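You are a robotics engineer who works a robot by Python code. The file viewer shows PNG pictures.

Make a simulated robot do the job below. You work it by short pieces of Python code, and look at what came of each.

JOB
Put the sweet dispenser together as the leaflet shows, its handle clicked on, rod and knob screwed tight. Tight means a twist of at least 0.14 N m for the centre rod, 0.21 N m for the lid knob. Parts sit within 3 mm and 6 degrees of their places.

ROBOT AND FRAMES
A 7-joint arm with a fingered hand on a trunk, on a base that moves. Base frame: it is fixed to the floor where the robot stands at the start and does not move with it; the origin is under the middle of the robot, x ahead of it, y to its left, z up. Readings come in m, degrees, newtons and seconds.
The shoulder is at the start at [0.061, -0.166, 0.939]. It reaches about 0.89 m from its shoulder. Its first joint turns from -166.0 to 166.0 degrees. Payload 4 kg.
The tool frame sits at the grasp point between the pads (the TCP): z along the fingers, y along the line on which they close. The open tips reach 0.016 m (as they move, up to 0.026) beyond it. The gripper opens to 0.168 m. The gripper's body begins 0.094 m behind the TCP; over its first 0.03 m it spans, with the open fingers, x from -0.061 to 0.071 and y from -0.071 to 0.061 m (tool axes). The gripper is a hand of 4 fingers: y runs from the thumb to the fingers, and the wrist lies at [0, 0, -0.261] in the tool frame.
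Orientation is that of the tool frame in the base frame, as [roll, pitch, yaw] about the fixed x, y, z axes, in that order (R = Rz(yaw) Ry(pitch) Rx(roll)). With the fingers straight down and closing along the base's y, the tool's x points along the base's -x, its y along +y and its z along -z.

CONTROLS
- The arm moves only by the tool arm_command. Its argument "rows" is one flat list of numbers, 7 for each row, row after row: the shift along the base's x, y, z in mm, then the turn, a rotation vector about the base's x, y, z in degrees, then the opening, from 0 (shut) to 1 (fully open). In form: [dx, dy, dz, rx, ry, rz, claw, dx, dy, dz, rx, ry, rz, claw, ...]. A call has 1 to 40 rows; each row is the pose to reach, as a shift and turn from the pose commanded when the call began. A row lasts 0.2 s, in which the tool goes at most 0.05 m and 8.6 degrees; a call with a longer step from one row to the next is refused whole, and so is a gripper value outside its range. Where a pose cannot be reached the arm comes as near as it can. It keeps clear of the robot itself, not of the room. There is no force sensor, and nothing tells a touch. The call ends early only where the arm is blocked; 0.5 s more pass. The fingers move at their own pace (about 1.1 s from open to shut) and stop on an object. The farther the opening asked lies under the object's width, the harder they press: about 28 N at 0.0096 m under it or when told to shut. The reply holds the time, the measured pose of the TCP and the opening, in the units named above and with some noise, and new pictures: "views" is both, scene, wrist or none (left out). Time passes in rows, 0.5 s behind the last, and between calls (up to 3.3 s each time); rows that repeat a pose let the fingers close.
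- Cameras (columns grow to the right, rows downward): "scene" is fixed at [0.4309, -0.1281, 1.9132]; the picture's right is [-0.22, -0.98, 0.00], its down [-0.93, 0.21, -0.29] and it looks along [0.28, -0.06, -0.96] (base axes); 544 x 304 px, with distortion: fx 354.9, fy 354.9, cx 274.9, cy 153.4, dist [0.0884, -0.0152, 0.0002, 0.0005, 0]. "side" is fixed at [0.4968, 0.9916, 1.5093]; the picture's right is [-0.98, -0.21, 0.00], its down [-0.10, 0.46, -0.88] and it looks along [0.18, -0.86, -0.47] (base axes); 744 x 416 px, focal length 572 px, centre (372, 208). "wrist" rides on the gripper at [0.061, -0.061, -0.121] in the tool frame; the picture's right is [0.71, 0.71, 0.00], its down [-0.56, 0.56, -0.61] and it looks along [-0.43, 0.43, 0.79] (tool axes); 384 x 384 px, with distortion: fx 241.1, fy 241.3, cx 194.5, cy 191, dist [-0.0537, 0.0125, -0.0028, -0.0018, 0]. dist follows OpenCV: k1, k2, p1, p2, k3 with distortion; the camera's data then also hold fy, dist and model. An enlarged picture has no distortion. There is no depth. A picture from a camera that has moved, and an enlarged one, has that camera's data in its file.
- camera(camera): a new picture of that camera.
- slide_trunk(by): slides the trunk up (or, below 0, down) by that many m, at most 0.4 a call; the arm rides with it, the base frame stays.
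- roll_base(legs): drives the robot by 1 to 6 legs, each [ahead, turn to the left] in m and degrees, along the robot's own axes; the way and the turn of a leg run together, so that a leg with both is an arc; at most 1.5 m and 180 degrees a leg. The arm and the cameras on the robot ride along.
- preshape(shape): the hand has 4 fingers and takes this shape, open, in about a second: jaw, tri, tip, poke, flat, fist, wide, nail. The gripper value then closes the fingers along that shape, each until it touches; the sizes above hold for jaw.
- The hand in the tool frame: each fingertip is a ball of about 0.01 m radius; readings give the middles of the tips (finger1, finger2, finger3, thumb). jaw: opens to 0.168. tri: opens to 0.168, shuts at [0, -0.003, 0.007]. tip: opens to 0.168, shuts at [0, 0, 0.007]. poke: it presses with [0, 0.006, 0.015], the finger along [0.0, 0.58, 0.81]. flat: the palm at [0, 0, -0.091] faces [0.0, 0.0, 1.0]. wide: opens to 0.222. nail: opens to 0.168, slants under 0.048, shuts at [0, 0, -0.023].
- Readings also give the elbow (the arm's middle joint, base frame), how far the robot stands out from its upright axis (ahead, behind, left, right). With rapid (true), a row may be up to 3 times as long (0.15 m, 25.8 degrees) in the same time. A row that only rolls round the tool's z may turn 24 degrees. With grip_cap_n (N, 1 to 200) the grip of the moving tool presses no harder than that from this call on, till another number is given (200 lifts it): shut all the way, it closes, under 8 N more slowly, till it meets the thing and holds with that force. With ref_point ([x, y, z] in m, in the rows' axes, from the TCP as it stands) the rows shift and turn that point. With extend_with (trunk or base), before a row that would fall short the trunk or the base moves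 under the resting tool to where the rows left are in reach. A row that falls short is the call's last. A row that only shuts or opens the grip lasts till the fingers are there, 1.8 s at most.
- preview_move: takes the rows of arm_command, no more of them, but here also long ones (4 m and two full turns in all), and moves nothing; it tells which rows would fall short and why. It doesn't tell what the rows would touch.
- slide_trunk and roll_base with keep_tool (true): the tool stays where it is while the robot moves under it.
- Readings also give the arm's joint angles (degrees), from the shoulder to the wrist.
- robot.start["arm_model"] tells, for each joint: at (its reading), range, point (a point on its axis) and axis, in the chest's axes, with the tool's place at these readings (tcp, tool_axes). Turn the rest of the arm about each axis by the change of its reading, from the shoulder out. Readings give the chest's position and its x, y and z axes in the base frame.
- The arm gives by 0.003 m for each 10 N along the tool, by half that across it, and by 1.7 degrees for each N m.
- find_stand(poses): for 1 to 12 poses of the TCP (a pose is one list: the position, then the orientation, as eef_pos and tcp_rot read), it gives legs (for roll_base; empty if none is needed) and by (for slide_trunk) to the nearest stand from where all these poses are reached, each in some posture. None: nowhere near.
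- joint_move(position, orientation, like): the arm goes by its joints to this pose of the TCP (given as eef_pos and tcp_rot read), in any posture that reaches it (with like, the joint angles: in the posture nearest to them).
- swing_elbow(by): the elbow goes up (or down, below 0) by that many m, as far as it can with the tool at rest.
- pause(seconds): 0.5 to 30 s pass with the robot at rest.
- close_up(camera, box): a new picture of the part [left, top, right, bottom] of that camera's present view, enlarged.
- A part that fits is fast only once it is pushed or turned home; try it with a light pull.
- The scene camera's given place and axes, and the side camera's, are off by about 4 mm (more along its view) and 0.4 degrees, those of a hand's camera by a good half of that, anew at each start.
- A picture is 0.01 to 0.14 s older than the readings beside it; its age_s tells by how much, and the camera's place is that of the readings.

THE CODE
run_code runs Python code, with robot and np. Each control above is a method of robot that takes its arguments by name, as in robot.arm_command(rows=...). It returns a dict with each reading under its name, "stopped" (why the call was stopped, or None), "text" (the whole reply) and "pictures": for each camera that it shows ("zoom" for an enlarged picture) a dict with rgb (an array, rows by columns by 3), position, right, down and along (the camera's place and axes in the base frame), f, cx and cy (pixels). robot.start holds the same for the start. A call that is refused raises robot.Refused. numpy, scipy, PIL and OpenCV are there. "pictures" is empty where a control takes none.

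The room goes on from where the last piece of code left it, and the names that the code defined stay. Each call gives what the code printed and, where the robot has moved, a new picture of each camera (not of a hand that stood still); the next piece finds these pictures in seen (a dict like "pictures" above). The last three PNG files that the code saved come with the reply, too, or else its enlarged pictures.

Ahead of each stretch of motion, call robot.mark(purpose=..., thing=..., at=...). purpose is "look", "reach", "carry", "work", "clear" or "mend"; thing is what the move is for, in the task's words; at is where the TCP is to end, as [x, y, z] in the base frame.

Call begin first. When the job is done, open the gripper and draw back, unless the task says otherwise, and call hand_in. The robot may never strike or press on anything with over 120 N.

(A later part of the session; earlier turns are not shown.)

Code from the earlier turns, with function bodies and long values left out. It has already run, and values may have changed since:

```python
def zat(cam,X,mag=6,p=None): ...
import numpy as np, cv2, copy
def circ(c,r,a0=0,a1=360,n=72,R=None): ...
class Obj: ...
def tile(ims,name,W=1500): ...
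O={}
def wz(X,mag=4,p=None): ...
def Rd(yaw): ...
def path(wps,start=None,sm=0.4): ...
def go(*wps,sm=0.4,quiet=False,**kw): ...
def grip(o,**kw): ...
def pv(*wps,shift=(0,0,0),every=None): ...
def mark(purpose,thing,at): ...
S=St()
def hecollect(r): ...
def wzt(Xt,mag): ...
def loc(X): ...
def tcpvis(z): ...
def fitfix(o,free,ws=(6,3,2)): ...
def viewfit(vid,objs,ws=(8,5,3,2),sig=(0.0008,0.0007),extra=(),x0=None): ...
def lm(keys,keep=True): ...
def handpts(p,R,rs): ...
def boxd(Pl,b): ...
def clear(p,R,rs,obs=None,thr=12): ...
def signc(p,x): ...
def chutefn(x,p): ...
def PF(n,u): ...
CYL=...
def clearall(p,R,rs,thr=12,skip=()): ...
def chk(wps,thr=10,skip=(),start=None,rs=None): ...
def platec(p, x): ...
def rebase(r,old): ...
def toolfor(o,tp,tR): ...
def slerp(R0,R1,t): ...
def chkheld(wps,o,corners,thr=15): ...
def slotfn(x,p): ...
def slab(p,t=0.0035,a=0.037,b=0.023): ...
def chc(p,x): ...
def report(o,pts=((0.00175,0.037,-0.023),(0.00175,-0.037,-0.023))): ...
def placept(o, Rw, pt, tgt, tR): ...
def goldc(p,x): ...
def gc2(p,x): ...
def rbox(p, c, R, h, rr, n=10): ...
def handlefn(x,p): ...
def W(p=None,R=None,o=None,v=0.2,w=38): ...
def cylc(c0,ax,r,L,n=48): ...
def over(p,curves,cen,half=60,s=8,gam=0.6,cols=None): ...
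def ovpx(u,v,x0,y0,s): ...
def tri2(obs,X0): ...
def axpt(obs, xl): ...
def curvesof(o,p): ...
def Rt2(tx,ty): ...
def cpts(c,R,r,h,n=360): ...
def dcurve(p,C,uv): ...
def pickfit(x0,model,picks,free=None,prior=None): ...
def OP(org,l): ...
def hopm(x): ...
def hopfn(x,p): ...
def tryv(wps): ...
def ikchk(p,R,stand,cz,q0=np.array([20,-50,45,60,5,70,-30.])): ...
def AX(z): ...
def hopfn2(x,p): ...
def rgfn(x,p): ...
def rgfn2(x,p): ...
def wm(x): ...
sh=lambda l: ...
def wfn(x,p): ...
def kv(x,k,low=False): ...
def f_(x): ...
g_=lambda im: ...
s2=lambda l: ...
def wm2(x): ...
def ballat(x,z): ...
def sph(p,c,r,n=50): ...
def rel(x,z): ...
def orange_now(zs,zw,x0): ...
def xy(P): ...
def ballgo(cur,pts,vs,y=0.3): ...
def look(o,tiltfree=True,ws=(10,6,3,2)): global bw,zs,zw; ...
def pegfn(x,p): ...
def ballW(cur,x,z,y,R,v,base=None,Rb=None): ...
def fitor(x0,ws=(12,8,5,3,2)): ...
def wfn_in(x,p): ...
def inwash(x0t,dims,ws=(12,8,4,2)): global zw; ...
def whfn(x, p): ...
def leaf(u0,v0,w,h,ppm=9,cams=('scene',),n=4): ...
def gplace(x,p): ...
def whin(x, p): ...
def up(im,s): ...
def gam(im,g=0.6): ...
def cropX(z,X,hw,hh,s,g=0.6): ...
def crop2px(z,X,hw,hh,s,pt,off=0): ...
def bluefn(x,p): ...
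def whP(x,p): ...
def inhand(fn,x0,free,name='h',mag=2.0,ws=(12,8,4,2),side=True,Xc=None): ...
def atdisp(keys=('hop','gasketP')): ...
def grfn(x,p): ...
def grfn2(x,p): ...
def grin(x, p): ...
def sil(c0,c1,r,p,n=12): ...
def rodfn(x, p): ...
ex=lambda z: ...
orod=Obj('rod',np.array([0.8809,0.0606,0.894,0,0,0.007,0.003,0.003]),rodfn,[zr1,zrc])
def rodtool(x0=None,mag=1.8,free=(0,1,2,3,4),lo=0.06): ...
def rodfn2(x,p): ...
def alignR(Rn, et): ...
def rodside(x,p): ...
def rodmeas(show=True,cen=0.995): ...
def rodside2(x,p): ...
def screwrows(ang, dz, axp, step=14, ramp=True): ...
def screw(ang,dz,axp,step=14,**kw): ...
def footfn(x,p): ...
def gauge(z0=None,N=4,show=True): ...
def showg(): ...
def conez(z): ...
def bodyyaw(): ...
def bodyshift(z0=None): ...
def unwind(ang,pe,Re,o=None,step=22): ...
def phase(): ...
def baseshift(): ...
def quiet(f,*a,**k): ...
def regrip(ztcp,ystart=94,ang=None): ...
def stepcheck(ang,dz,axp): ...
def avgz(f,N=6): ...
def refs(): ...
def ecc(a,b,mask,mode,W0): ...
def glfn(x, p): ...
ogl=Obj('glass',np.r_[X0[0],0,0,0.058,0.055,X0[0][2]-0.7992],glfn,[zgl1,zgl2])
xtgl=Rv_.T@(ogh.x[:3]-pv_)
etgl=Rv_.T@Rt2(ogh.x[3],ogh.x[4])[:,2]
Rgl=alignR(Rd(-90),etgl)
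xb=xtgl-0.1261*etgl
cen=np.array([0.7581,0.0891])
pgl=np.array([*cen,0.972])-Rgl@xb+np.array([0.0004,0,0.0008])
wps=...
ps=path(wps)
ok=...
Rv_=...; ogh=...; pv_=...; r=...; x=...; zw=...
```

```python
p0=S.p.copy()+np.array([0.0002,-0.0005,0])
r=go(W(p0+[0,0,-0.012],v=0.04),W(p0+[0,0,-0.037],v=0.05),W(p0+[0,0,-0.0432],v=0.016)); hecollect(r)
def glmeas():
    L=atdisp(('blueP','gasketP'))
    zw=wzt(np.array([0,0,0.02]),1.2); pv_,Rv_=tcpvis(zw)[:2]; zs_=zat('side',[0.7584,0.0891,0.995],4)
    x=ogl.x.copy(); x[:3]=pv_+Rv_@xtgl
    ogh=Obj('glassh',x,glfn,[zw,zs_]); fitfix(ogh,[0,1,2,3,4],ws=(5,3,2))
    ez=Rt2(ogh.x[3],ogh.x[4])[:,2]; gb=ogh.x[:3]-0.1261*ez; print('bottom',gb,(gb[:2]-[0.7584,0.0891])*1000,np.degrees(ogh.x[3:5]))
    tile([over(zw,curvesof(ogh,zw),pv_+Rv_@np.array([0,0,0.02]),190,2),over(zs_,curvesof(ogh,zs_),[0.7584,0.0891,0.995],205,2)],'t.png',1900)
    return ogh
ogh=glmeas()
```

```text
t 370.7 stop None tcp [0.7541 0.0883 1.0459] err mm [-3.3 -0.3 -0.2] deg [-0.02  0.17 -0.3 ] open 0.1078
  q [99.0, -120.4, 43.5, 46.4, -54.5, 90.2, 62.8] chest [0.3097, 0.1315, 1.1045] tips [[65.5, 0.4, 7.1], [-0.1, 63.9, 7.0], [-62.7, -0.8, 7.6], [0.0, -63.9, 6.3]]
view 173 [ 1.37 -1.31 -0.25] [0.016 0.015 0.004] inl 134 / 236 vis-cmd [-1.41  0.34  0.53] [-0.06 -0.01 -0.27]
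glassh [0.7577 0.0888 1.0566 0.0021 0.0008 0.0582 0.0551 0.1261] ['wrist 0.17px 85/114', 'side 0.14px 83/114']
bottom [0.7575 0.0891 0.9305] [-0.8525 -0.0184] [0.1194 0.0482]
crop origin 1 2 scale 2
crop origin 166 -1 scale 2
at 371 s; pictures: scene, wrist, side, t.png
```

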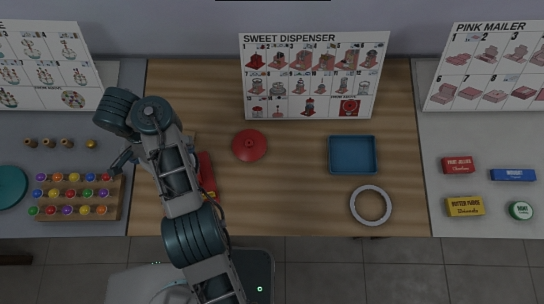

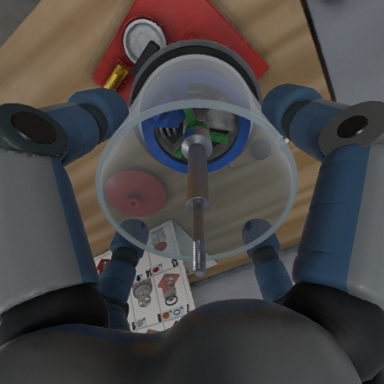

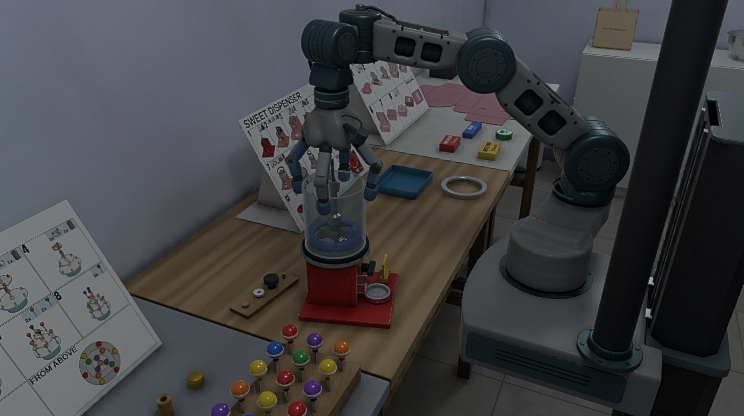

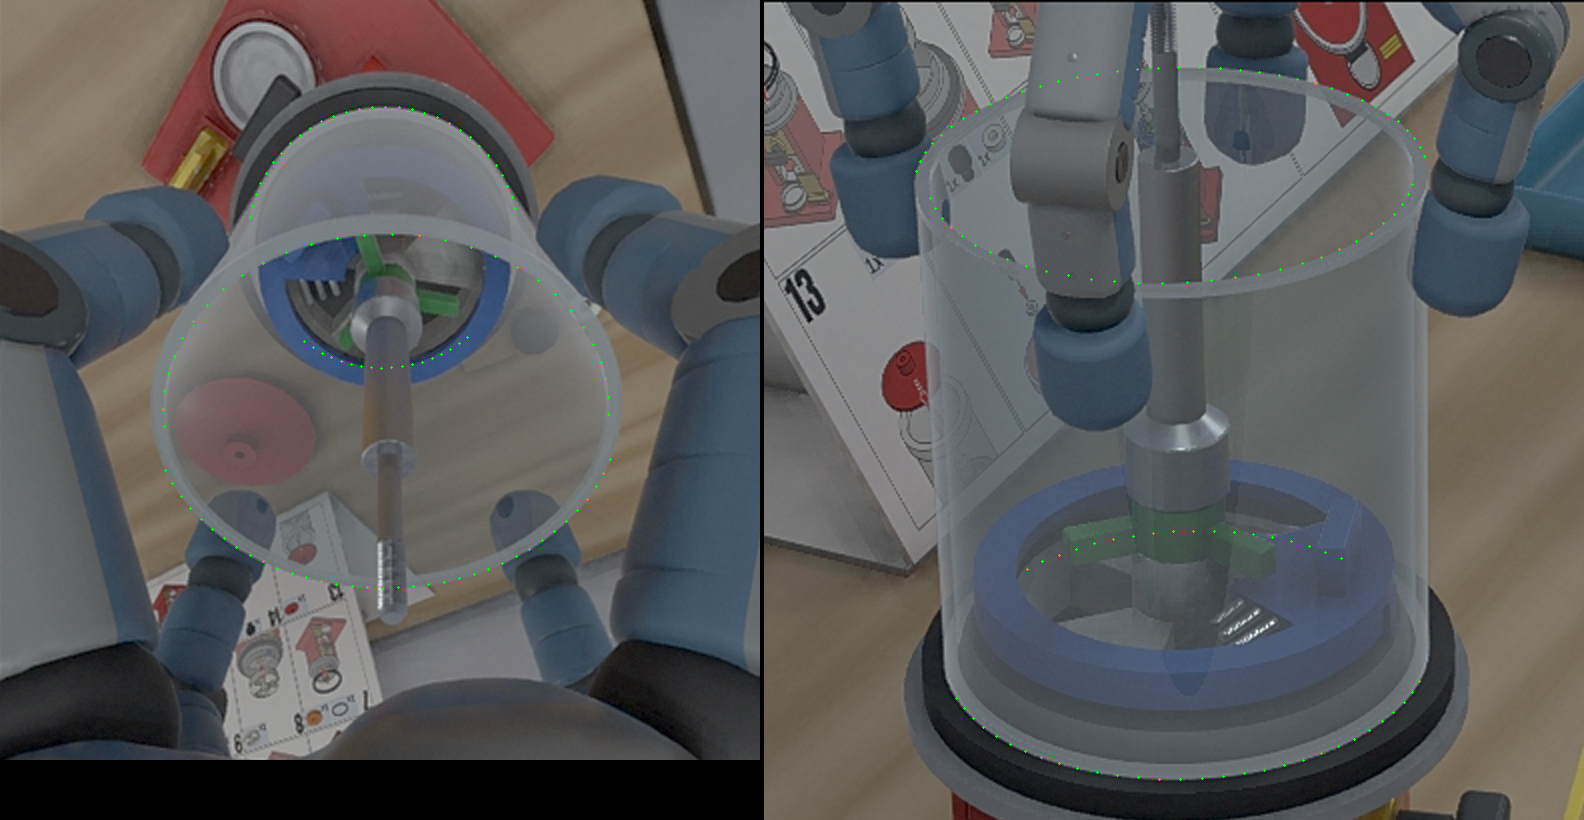

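```python
Xs=np.array([0.541,-0.461,0.808]); Xl=np.array([0.8145,-0.130,0.815])
zs1=zat('scene',Xs,6); zs2=zat('side',Xs,6); zl1=zat('scene',Xl,6); zl2=zat('side',Xl,6); zl3=wz(Xl,4)
print(O['ring'].x,O['lidhub'].x)
tile([cropX(zs1,Xs,150,150,3),cropX(zs2,Xs,160,110,3)],'t.png',1900)
tile([cropX(zl1,Xl,150,150,3),gam(up(zl3['rgb'],2.4))],'t2.png',1900)
zl=zat('scene',[0.93,-0.27,0.86],6)
tile([gam(up(zl['rgb'],3),0.8)],'t3.png',1700)
```

```text
[ 0.5404 -0.4612  0.8131  0.0632  0.0509] [ 0.8145 -0.1306  0.8321  0.013   0.0038]
at 371 s; pictures: t.png, t2.png, t3.png
```

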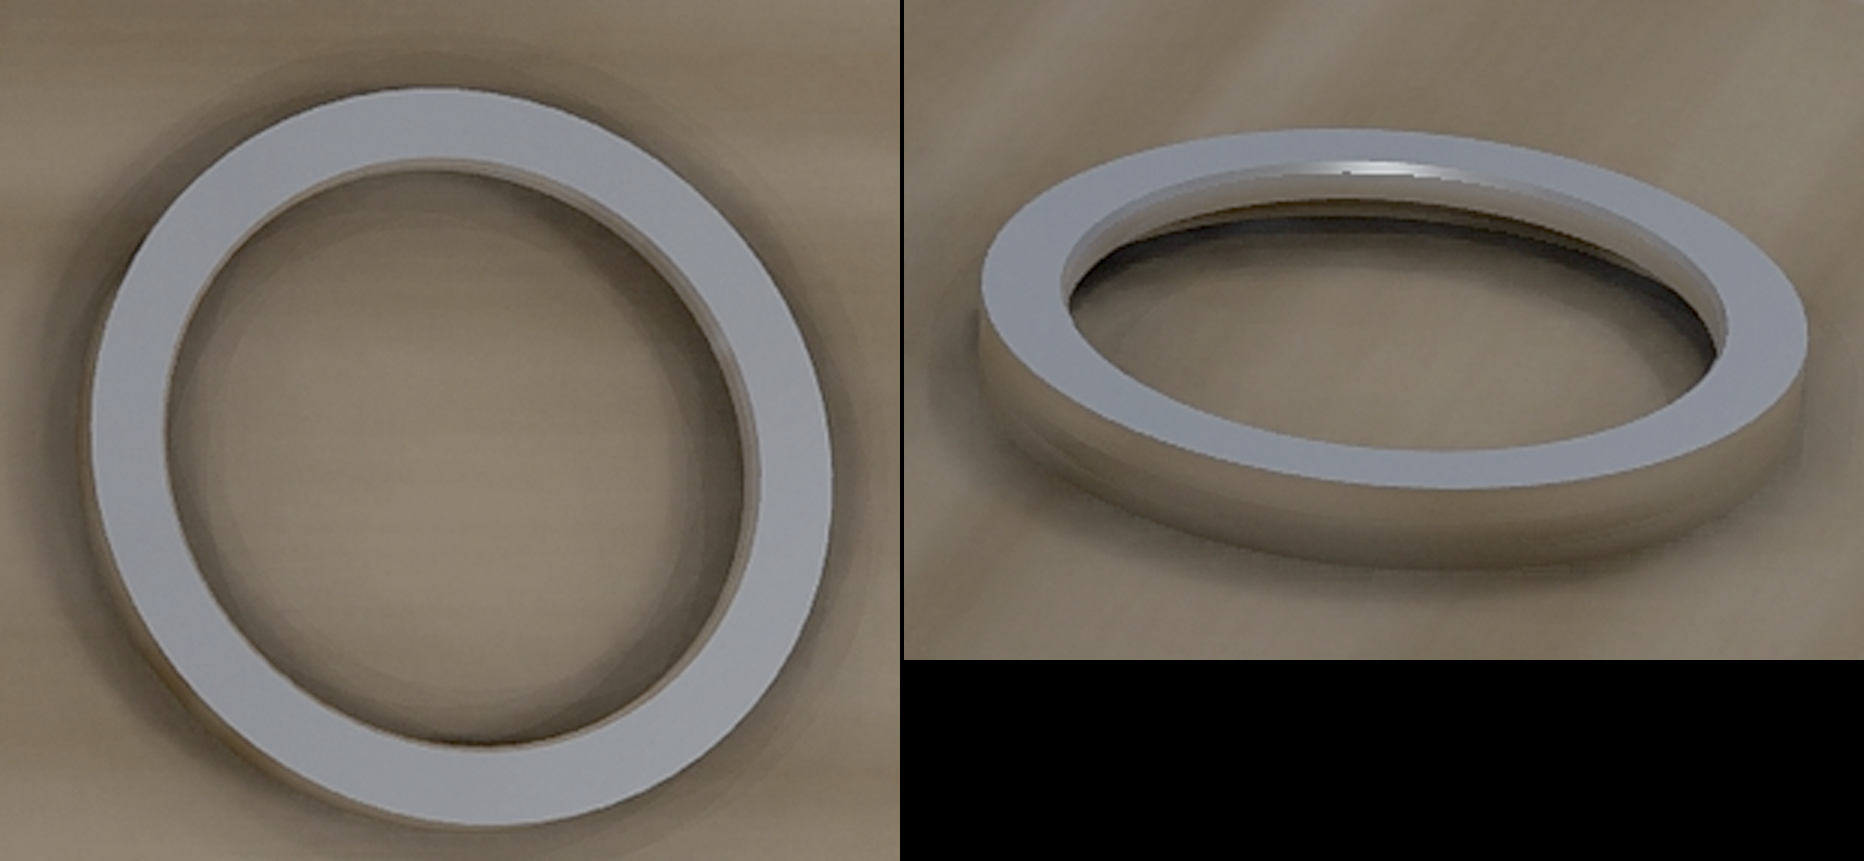

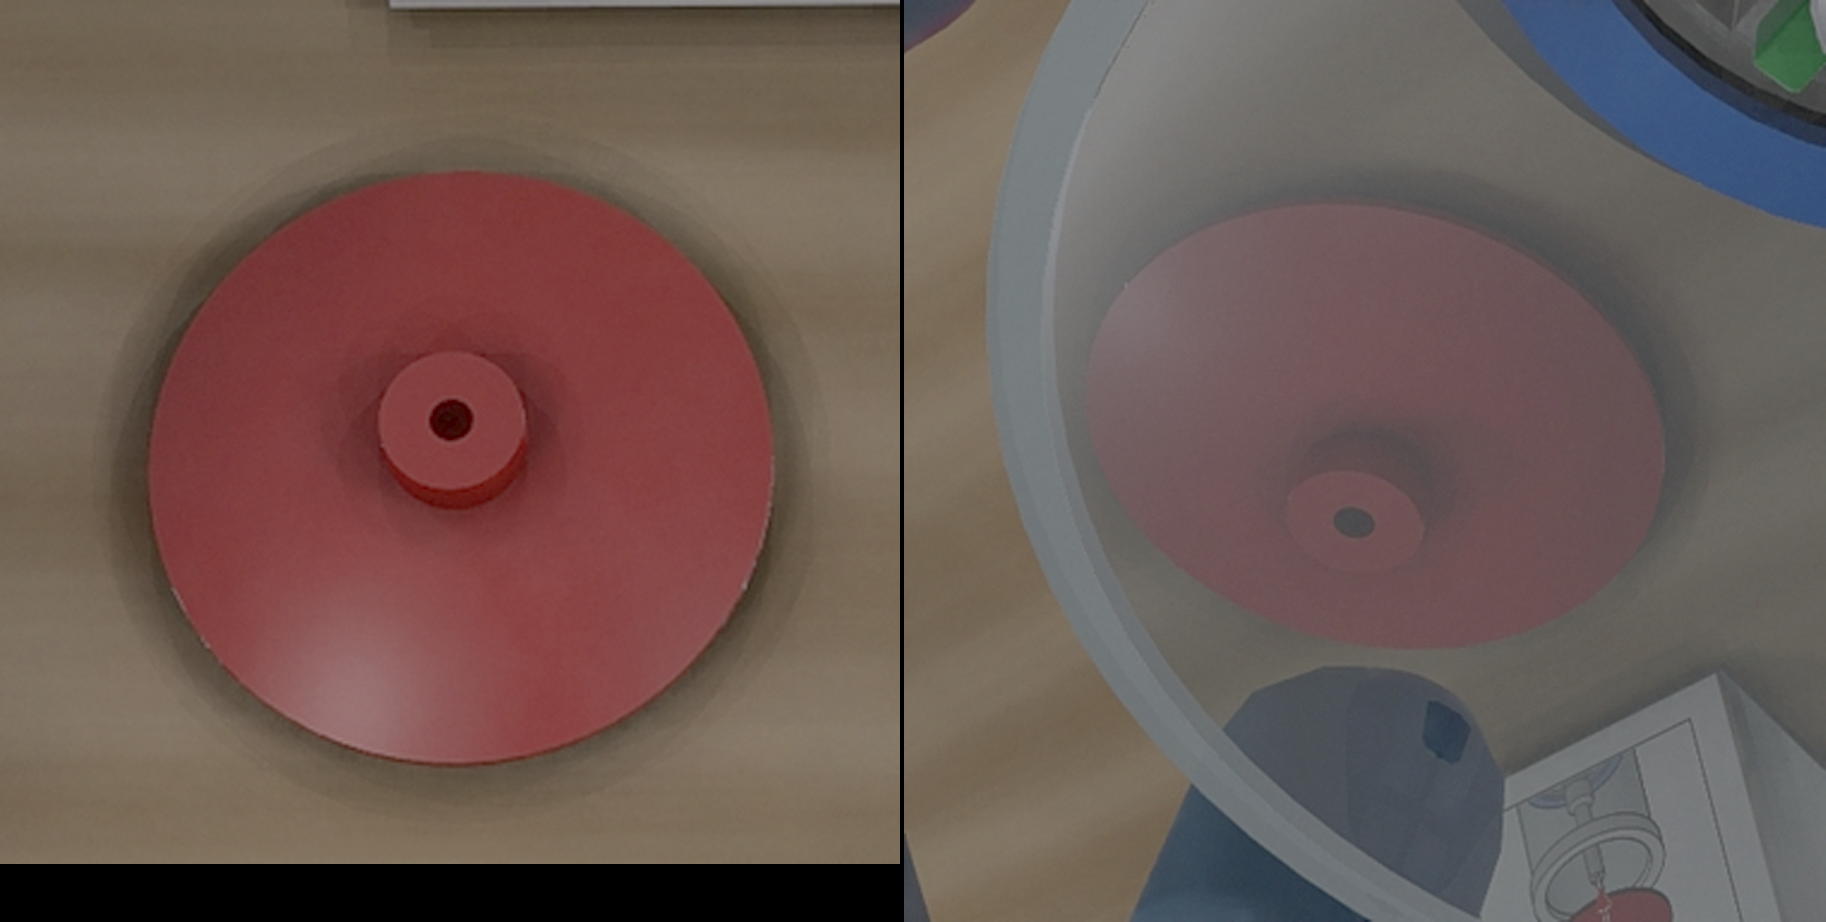

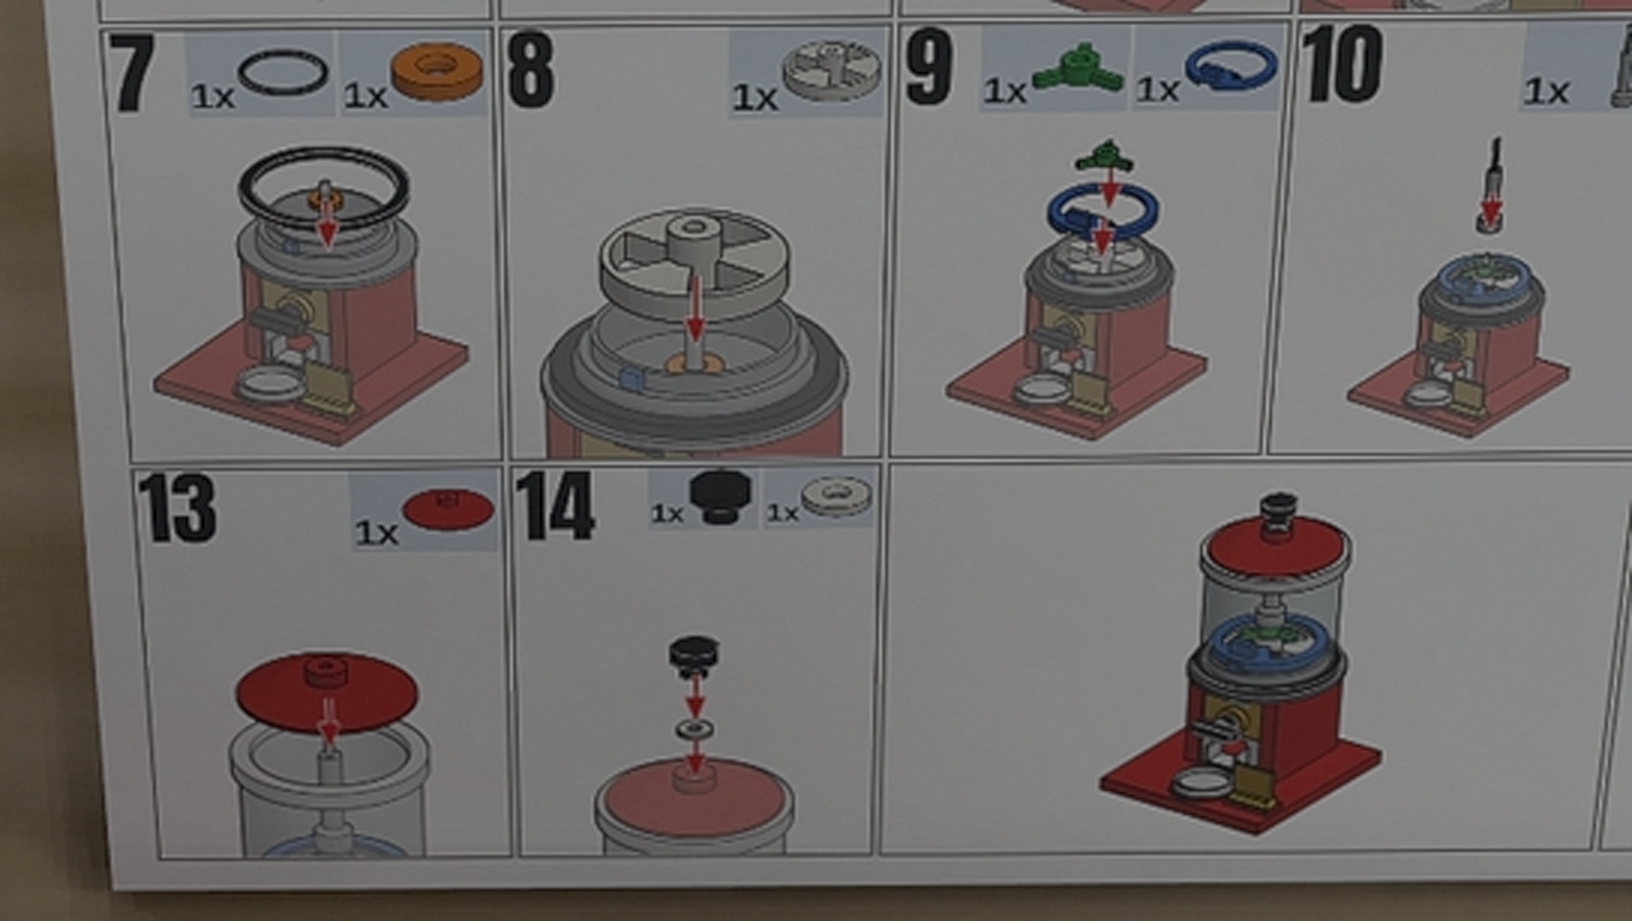

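```python
def srfn(x,p):
    c=np.array(x[:3]); R=Rt2(x[3],x[4]); ez=R[:,2]
    dv=R.T@(np.array(p['position'])-c); az=np.degrees(np.arctan2(dv[1],dv[0]))
    return [circ(c,x[5],az+95,az+265,36,R=R),circ(c,x[5],az-70,az+70,28,R=R),circ(c,x[6],az-50,az+50,20,R=R),circ(c,x[6],az+110,az+250,24,R=R)]
osr=Obj('silver',np.array([0.5404,-0.4612,0.8131,0,0,0.0632,0.0509]),srfn,[zs1,zs2]); fitfix(osr,[0,1,2,5,6],ws=(5,3,2))
s0=osr.x[:3].copy()
zt=zat('scene',s0,3)
fc=[circ(s0+0.0845*np.array([np.cos(np.radians(32+90*k)),np.sin(np.radians(32+90*k)),0])+[0,0,0.012],0.0125,n=24)[0] for k in range(4)]
tile([over(zt,curvesof(osr,zt)+fc,s0,140,3),over(zs2,curvesof(osr,zs2),s0,160,3)],'t.png',1900)
ysr=-58
p0=S.p.copy()
ps0=s0+np.array([0.0012,0.001,0])
wps=[W([p0[0],p0[1],1.145],o=0.146,v=0.16),W([0.70,-0.05,1.13],Rd(-84),o=0.15,v=0.24),W([ps0[0]+0.015,ps0[1]+0.04,0.93],Rd(ysr),v=0.24),W([ps0[0],ps0[1],0.88],v=0.16),W([ps0[0],ps0[1],0.842],v=0.1)]
CYL.pop('glass',None); CYL['glassP']=(0.7576,0.089,0.0582,1.0566)
print(pv(*wps)); chk(wps,thr=10)
```

```text
silver [ 0.5404 -0.4612  0.8131  0.      0.      0.0632  0.051 ] ['scene 0.14px 106/108', 'side 0.07px 107/108']
crop origin 129 21 scale 3
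crop origin 214 34 scale 3
every row is in reach
clearance {'f1-glassP': (-5.6, 1), 'f2-glassP': (-5.3, 1), 'f3-glassP': (-4.7, 1), 'th-glassP': (-5.0, 1)} rows 22
at 371 s; pictures: scene, wrist, side, t.png
```

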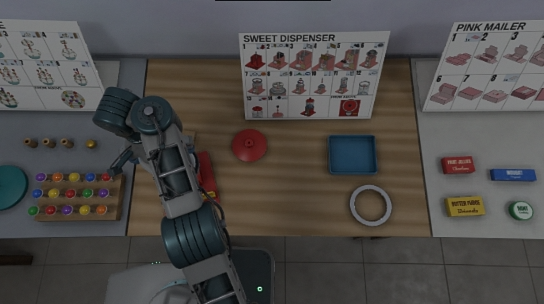

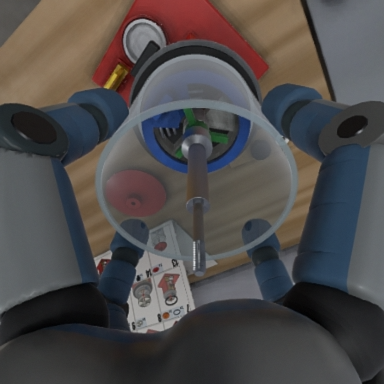

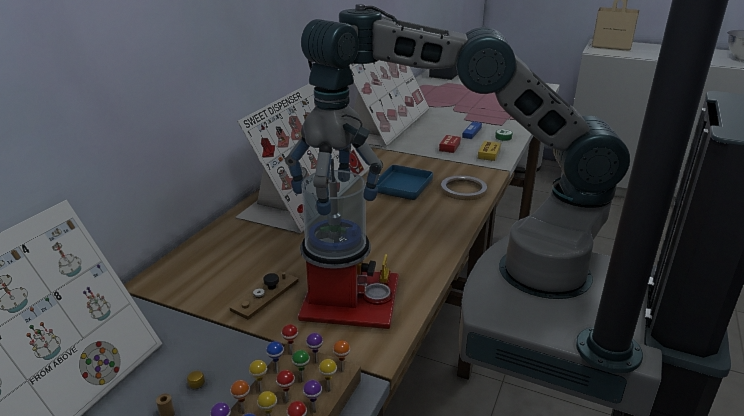

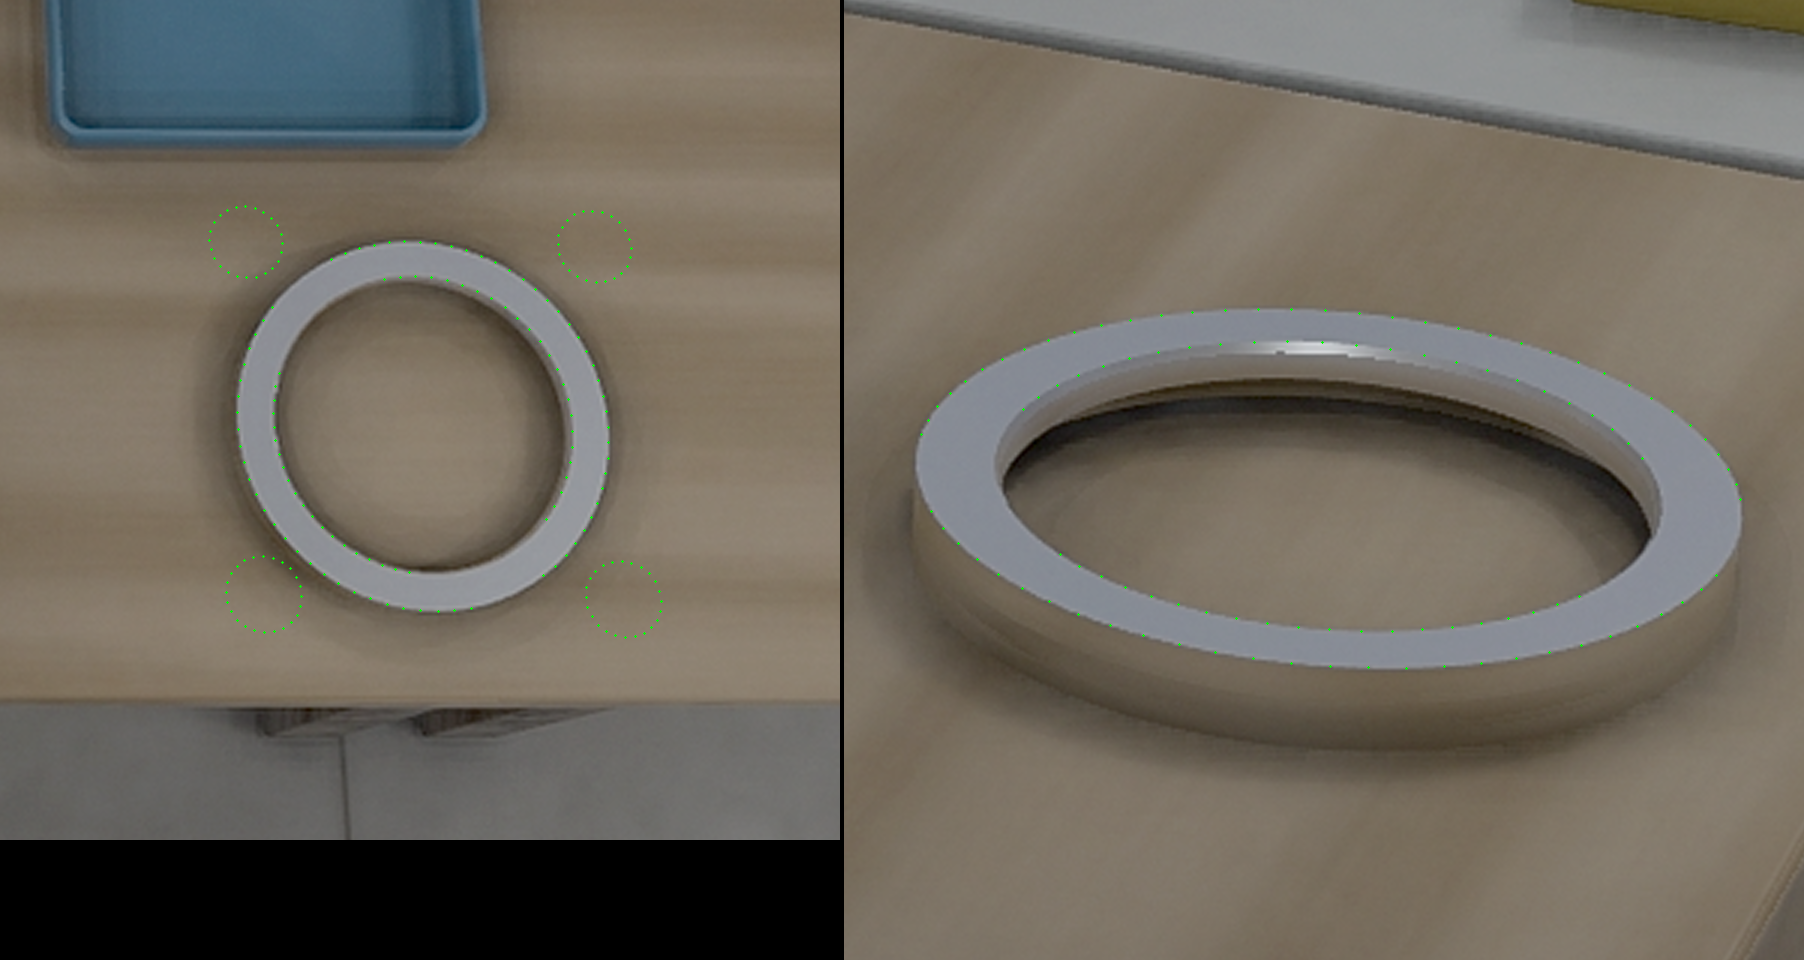

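```python
O['silver']=osr
mark('clear','glass cylinder',[0.7574,0.0886,1.145])
r=grip(0.138)
mark('reach','silver top ring',[ps0[0],ps0[1],0.818])
wps=[W([p0[0],p0[1],1.145],o=0.15,v=0.16),W([0.70,-0.05,1.13],Rd(-84),v=0.24),W([ps0[0]+0.015,ps0[1]+0.04,0.93],Rd(ysr),v=0.24),W([ps0[0],ps0[1],0.88],v=0.16),W([ps0[0],ps0[1],0.835],v=0.1),W([ps0[0],ps0[1],0.8185],v=0.05)]
r=go(*wps); hecollect(r)
zw=wz(s0,1.3); viewfit(S.n,[],extra=[(osr,zw)])
zs_=zat('side',[0.7584,0.0891,0.995],4); zc_=zat('scene',[0.7584,0.0891,1.0],4.5)
ogp2=Obj('glassP',ogh.x.copy(),glfn2 if 'glfn2' in globals() else glfn,[zs_,zc_]); fitfix(ogp2,[0,1,2,3,4],ws=(4,3,2))
tile([over(zw,curvesof(osr,zw),s0,190,2),over(zc_,curvesof(ogp2,zc_),[0.7584,0.0891,1.0],150,3)],'t.png',1900)
```

```text
t 371.9 stop None tcp [0.7541 0.0883 1.0458] err mm [-3.3 -0.3 -0.3] deg [-0.02  0.17 -0.3 ] open 0.1395
  q [98.9, -120.3, 43.5, 46.4, -54.5, 90.2, 62.8] chest [0.3097, 0.1315, 1.1045] tips [[79.7, 0.3, 7.2], [0.4, 77.8, 7.6], [-79.2, -0.6, 7.0], [-0.6, -79.4, 6.9]]
t 377.3 stop None tcp [ 0.5392 -0.4603  0.8183] err mm [-2.4 -0.1 -0.2] deg [ 0.  -0.  -0.2] open 0.1499
  q [124.9, -80.3, 87.5, 9.8, -0.7, 82.7, -89.0] chest [0.3105, 0.1324, 1.1032] tips [[83.6, 0.0, 6.7], [-0.1, 85.4, 7.2], [-84.9, -0.9, 7.3], [-0.5, -83.0, 6.7]]
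view 175 [-1.08 -0.16  0.23] [ 0.001 -0.009 -0.002] inl 79 / 108 vis-cmd [-1.71 -0.95 -0.44] [ 0.11  0.02 -0.09]
glassP [ 0.7575  0.089   1.0566 -0.0006  0.0007  0.0582  0.0551  0.1261] ['side 0.12px 94/114', 'scene 0.16px 88/114']
crop origin 3 1 scale 2
crop origin 113 13 scale 3
at 377 s; pictures: scene, wrist, side, t.png
```

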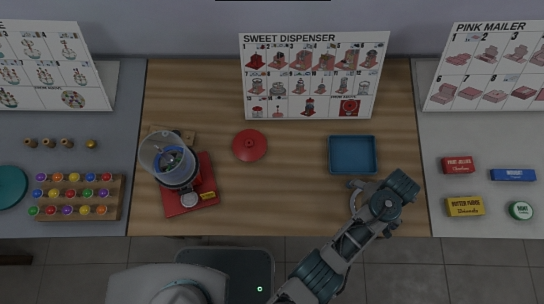

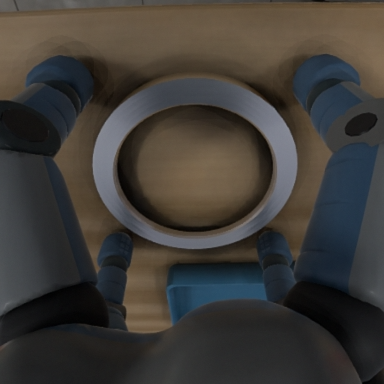

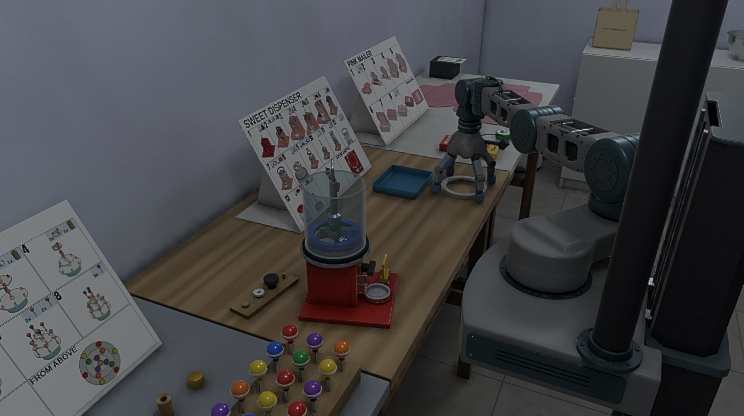

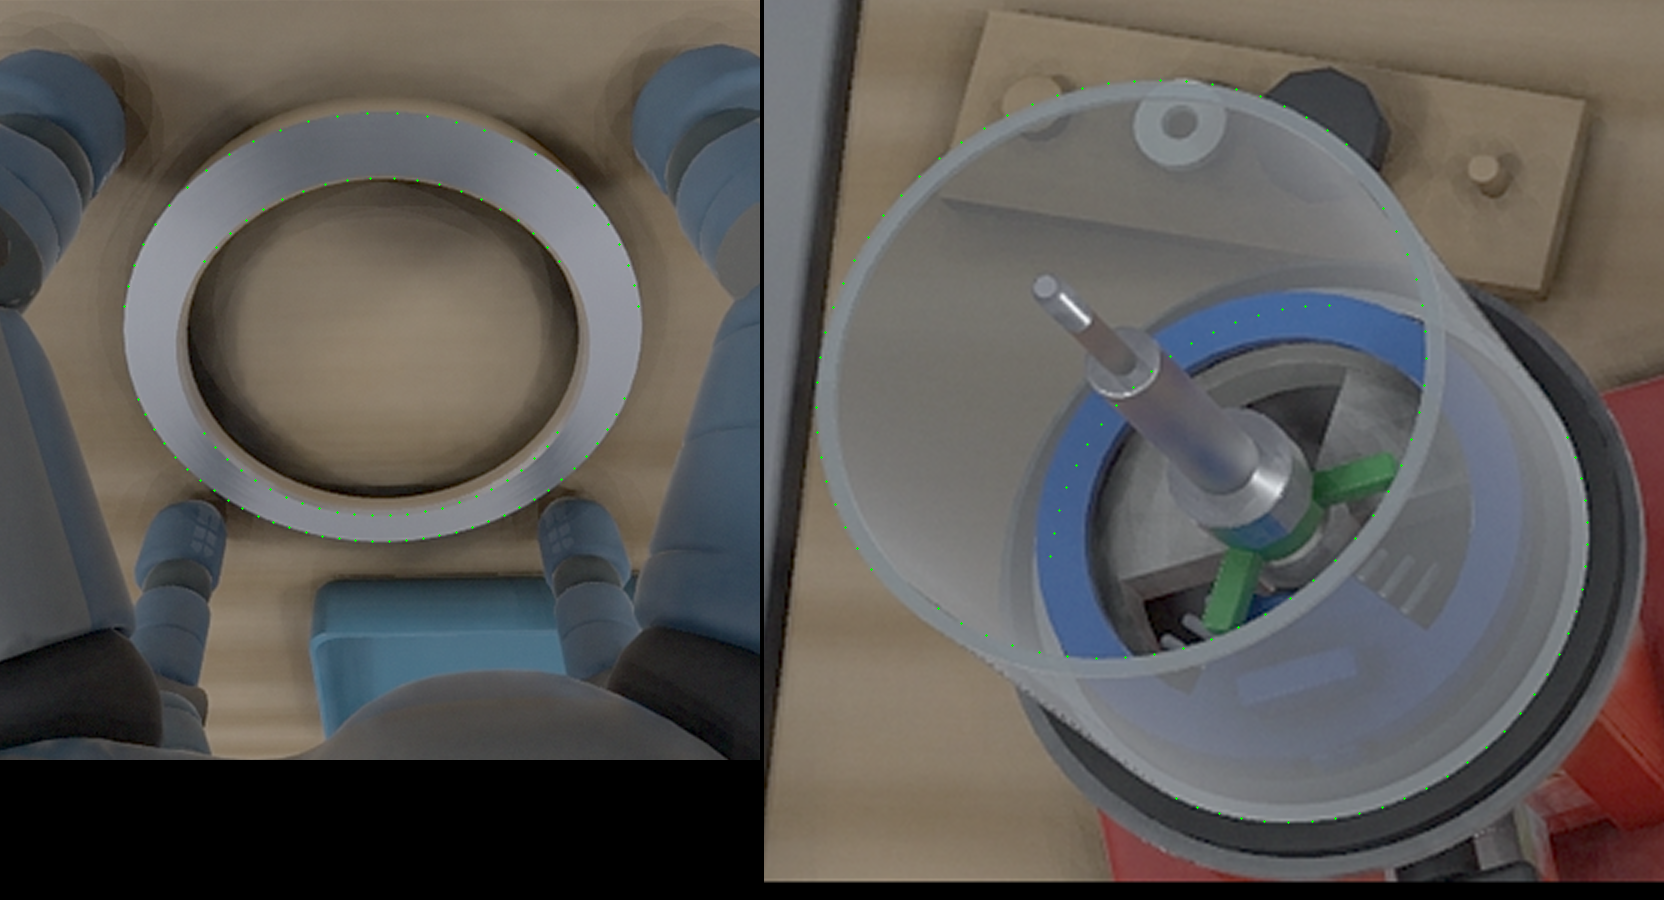

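```python
O['glassP']=ogp2
r=grip(0.112,grip_cap_n=14); hecollect(r)
mark('carry','silver top ring',[0.7576,0.089,1.068])
r=go(W(S.p+[0,0,0.006],v=0.02),W(S.p+[0,0,0.045],v=0.08)); hecollect(r)
zw=wzt(np.array([0,0,0.006]),1.3); pv_,Rv_=tcpvis(zw)[:2]
x=osr.x.copy(); x[:3]=pv_+Rv_@np.array([0,0.0007,0.005])
osh=Obj('silverh',x,srfn,[zw]); fitfix(osh,[0,1,2,3,4],ws=(8,5,3,2))
xtsr=Rv_.T@(osh.x[:3]-pv_); etsr=Rv_.T@Rt2(osh.x[3],osh.x[4])[:,2]; print(xtsr*1000,etsr)
zs_=zat('side',osh.x[:3],6)
tile([over(zw,curvesof(osh,zw),osh.x[:3],190,2),over(zs_,curvesof(osh,zs_),osh.x[:3],190,2)],'t.png',1900)
```

```text
t 378.4 stop None tcp [ 0.5391 -0.4603  0.8186] err mm [-2.5 -0.1  0.1] deg [-0.05  0.08 -0.2 ] open 0.1192
  q [124.9, -80.5, 87.4, 9.9, -0.3, 82.6, -89.3] chest [0.3104, 0.1324, 1.1033] tips [[68.9, 0.2, 6.7], [0.3, 69.4, 7.5], [-69.0, 0.6, 7.3], [0.0, -68.3, 7.6]]
t 380.2 stop None tcp [ 0.5384 -0.4595  0.8629] err mm [-3.2  0.7 -0.6] deg [ 0.03  0.14 -0.2 ] open 0.1176
  q [125.1, -80.7, 79.1, 17.7, 0.0, 83.2, -89.6] chest [0.3103, 0.1325, 1.1085] tips [[68.9, 0.2, 6.7], [0.3, 69.4, 7.5], [-69.0, 0.6, 7.3], [0.1, -67.1, 6.2]]
silverh [ 0.5407 -0.459   0.8594 -0.0012  0.004   0.0632  0.051 ] ['wrist 0.15px 90/108']
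[-0.2962  1.4964  4.6816] [-0.0026  0.0041 -1.    ]
crop origin 2 4 scale 2
crop origin 183 14 scale 2
at 380 s; pictures: scene, wrist, side, t.png
```

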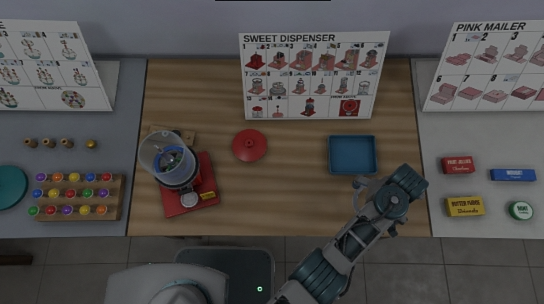

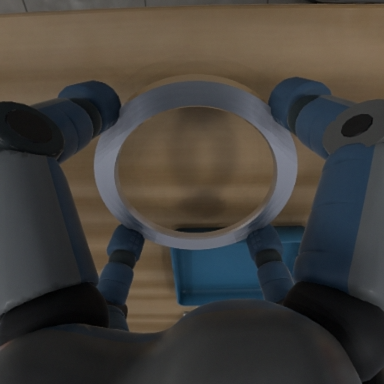

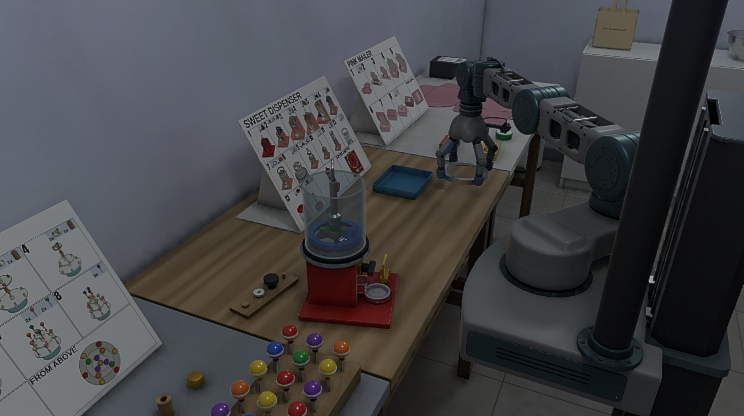

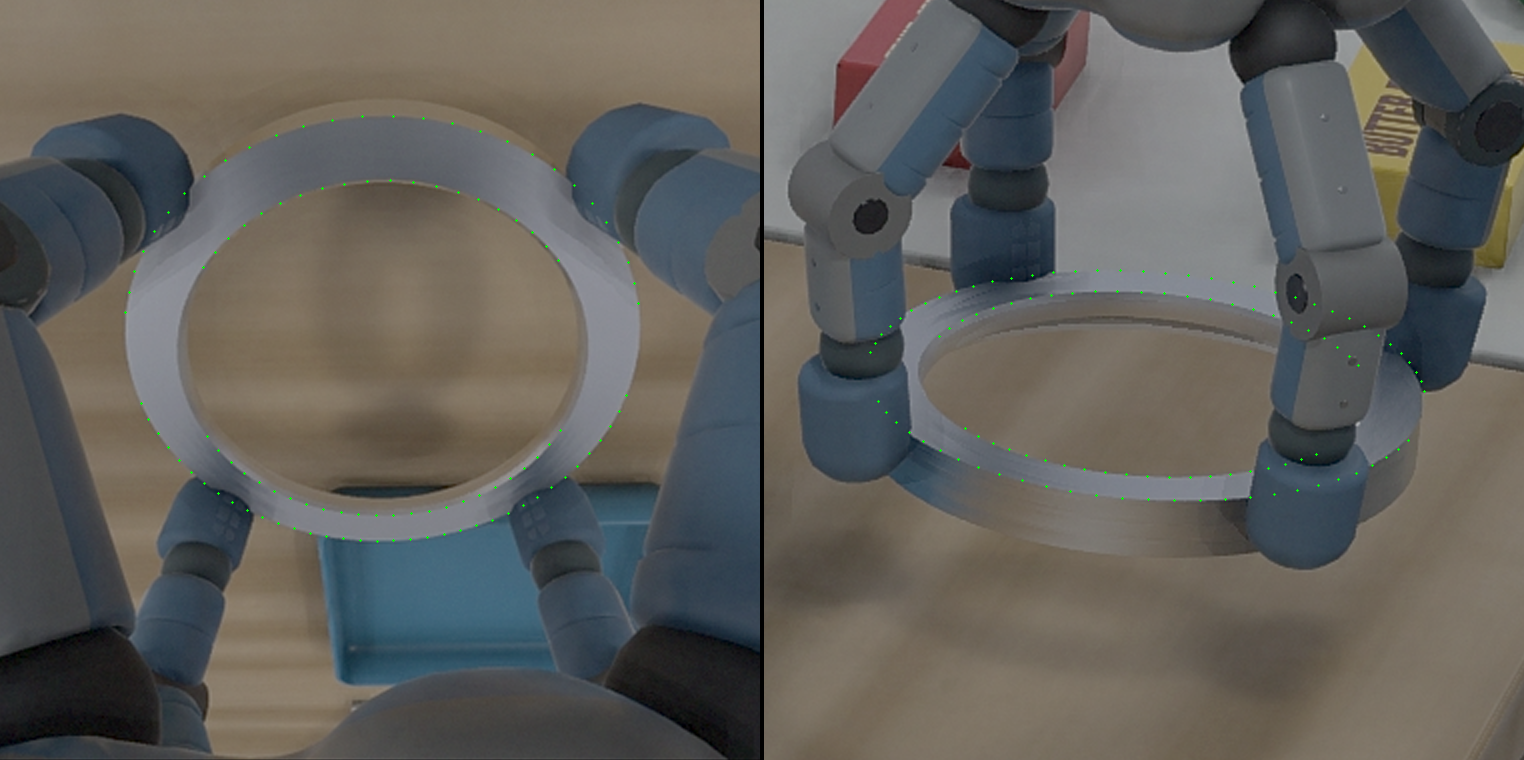

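```python
Rsr=alignR(Rd(ysr),etsr)
gt=np.array([0.7577,0.089,1.0566])
psr=gt+[0,0,0.005+0.014]-Rsr@xtsr+np.array([0.0008,0,0.0005])
wps=[W([0.56,-0.42,0.97],v=0.22),W([0.70,-0.07,1.148],Rsr,v=0.24),W([psr[0],psr[1],1.15],v=0.18),W(psr,v=0.1)]
print(psr,pv(*wps)); chk(wps,thr=10)
ok=True
for q in path(wps):
    p=q[0]; d=np.linalg.norm(p[:2]-cen); zb=p[2]-0.0187
    if 0.035<d<0.1 and zb<1.118: ok=False
print(ok)
def srmeas(cenz=1.06):
    L=lm(['gasketP'],keep=False); zq=wz(gt-[0,0,0.03],1.3)
    zw=wzt(np.array([0,0,0.006]),1.3); zs_=zat('side',[0.7584,0.0891,cenz],6)
    viewfit(S.n,[],extra=L+[(O['glassP'],zq),(O['rodP'],zq)])
    pv_,Rv_=tcpvis(zw)[:2]
    x=osr.x.copy(); x[:3]=pv_+Rv_@xtsr
    o=Obj('silverh',x,srfn,[zw,zs_]); fitfix(o,[0,1,2,3,4],ws=(6,4,2))
    print('ring top - glass top',(o.x[:3]-O['glassP'].x[:3])*1000,np.degrees(o.x[3:5]),'tool',Rv_.T@(o.x[:3]-pv_)*1000)
    tile([over(zw,curvesof(o,zw)+curvesof(O['rodP'],zw)+curvesof(O['glassP'],zw),o.x[:3],190,2),over(zs_,curvesof(o,zs_)+curvesof(O['rodP'],zs_),[0.7584,0.0891,cenz],240,2)],'t.png',1900)
    return o
# the screwed-in rod as a landmark
zc_=zat('scene',[0.7584,0.0891,1.06],6); zs_=zat('side',[0.7584,0.0891,1.06],6)
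x=orod.x.copy(); x[:3]=[0.7584,0.0891,1.0606]; x[3:5]=0
orp=Obj('rodP',x,rodfn,[zc_,zs_]); fitfix(orp,[0,1,2,3,4],ws=(4,3,2)); O['rodP']=orp
tile([over(zc_,curvesof(orp,zc_),orp.x[:3],100,4),over(zs_,curvesof(orp,zs_),orp.x[:3],200,2)],'t.png',1900)
```

```text
[0.7571 0.0885 1.0808] every row is in reach
clearance {'f1-glassP': (8.7, 22), 'f2-glassP': (9.0, 22), 'f3-glassP': (9.2, 22), 'th-glassP': (9.0, 22)} rows 22
True
rodP [ 0.7583  0.0892  1.0608 -0.004  -0.0021  0.0069  0.0028  0.0029] ['scene 0.17px 68/78', 'side 0.18px 69/78']
crop origin 161 67 scale 4
crop origin 172 0 scale 2
at 380 s; pictures: scene, wrist, side, t.png
```

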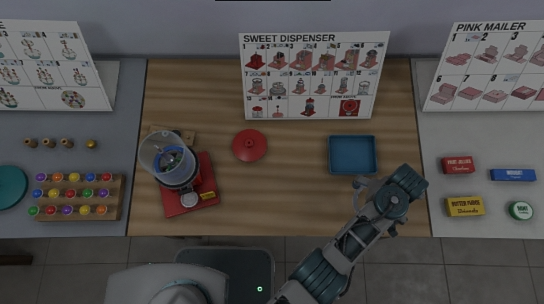

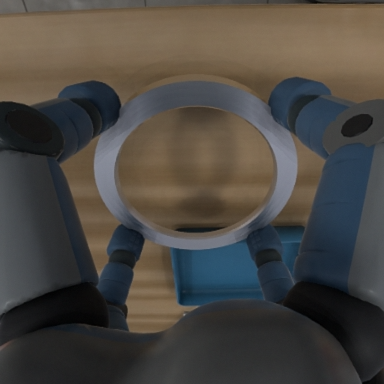

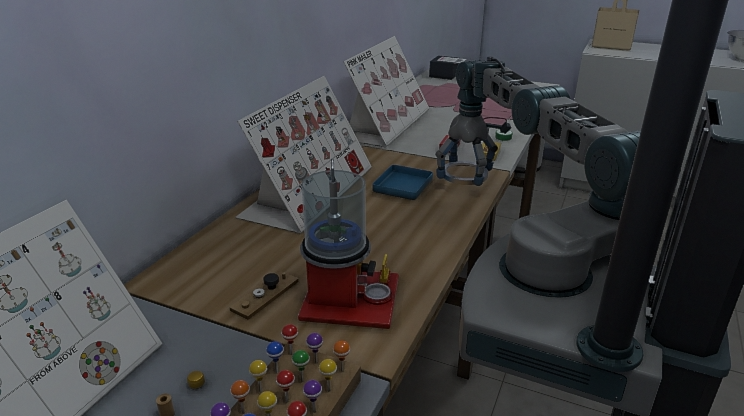

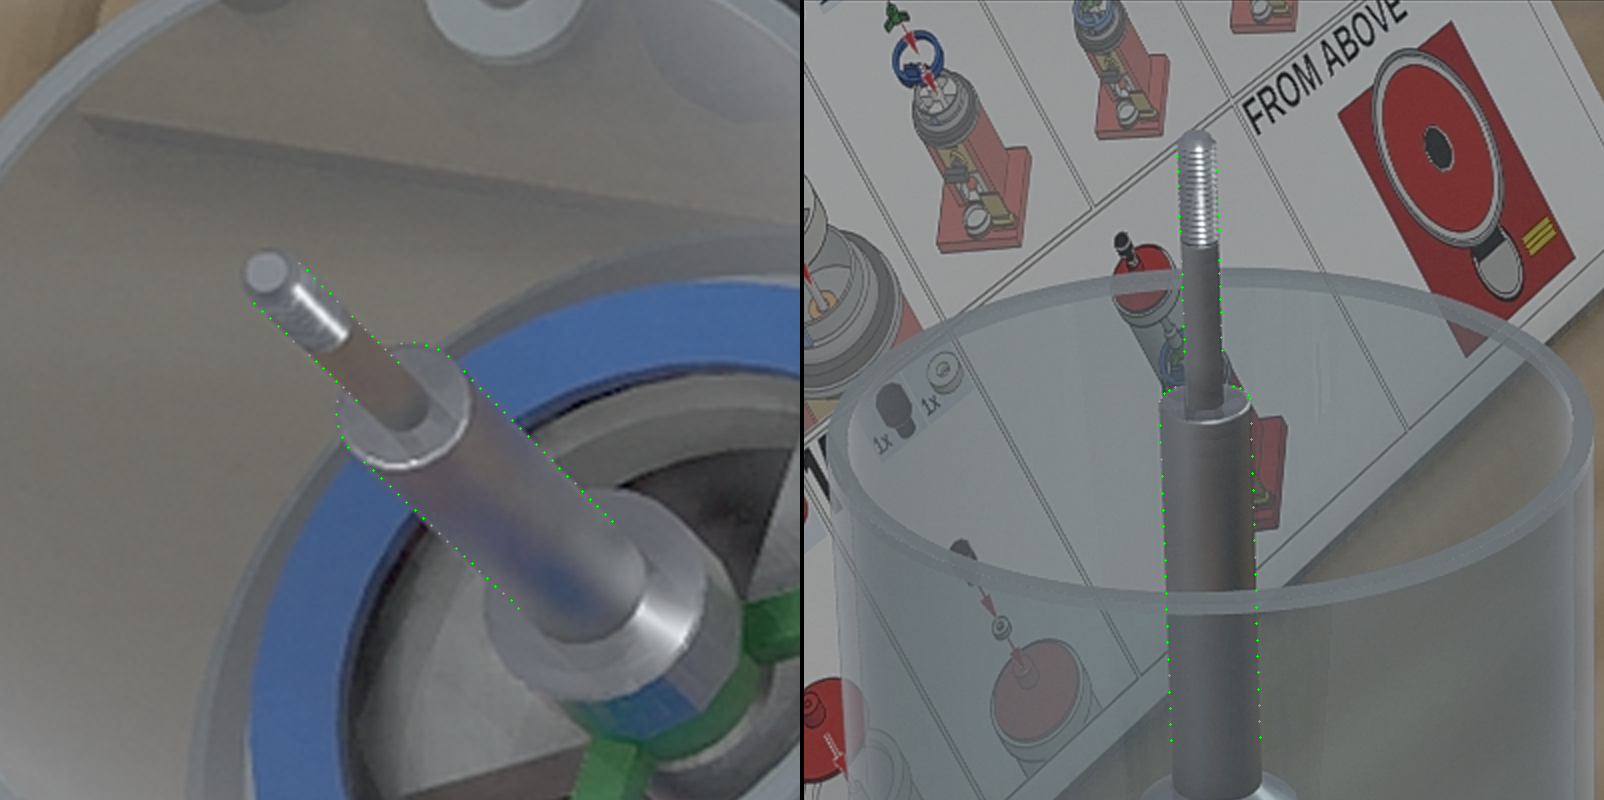

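```python
r=go(*wps); hecollect(r)
o3=srmeas()
```

```text
t 385.0 stop None tcp [0.7552 0.0886 1.0821] err mm [-1.9  0.1  1.3] deg [-0.03  0.14 -0.3 ] open 0.1171
  q [94.5, -120.4, 33.3, 56.1, -24.9, 90.4, 5.7] chest [0.3111, 0.1314, 1.1026] tips [[68.9, 0.2, 6.7], [0.3, 69.4, 7.5], [-69.0, 0.6, 7.3], [0.3, -66.8, 6.6]]
view 178 [ 0.56  0.92 -0.18] [-0.008  0.007  0.002] inl 177 / 272 vis-cmd [-0.84  0.13 -0.14] [-0.04 -0.   -0.3 ]
silverh [ 0.7578  0.0888  1.0767 -0.0026 -0.0001  0.0632  0.051 ] ['wrist 0.62px 77/108', 'side 0.27px 76/108']
ring top - glass top [ 0.2999 -0.201  20.0922] [-0.1518 -0.0059] tool [-0.6622  1.4657  3.9529]
crop origin 2 6 scale 2
crop origin 132 -37 scale 2
at 385 s; pictures: scene, wrist, side, t.png
```

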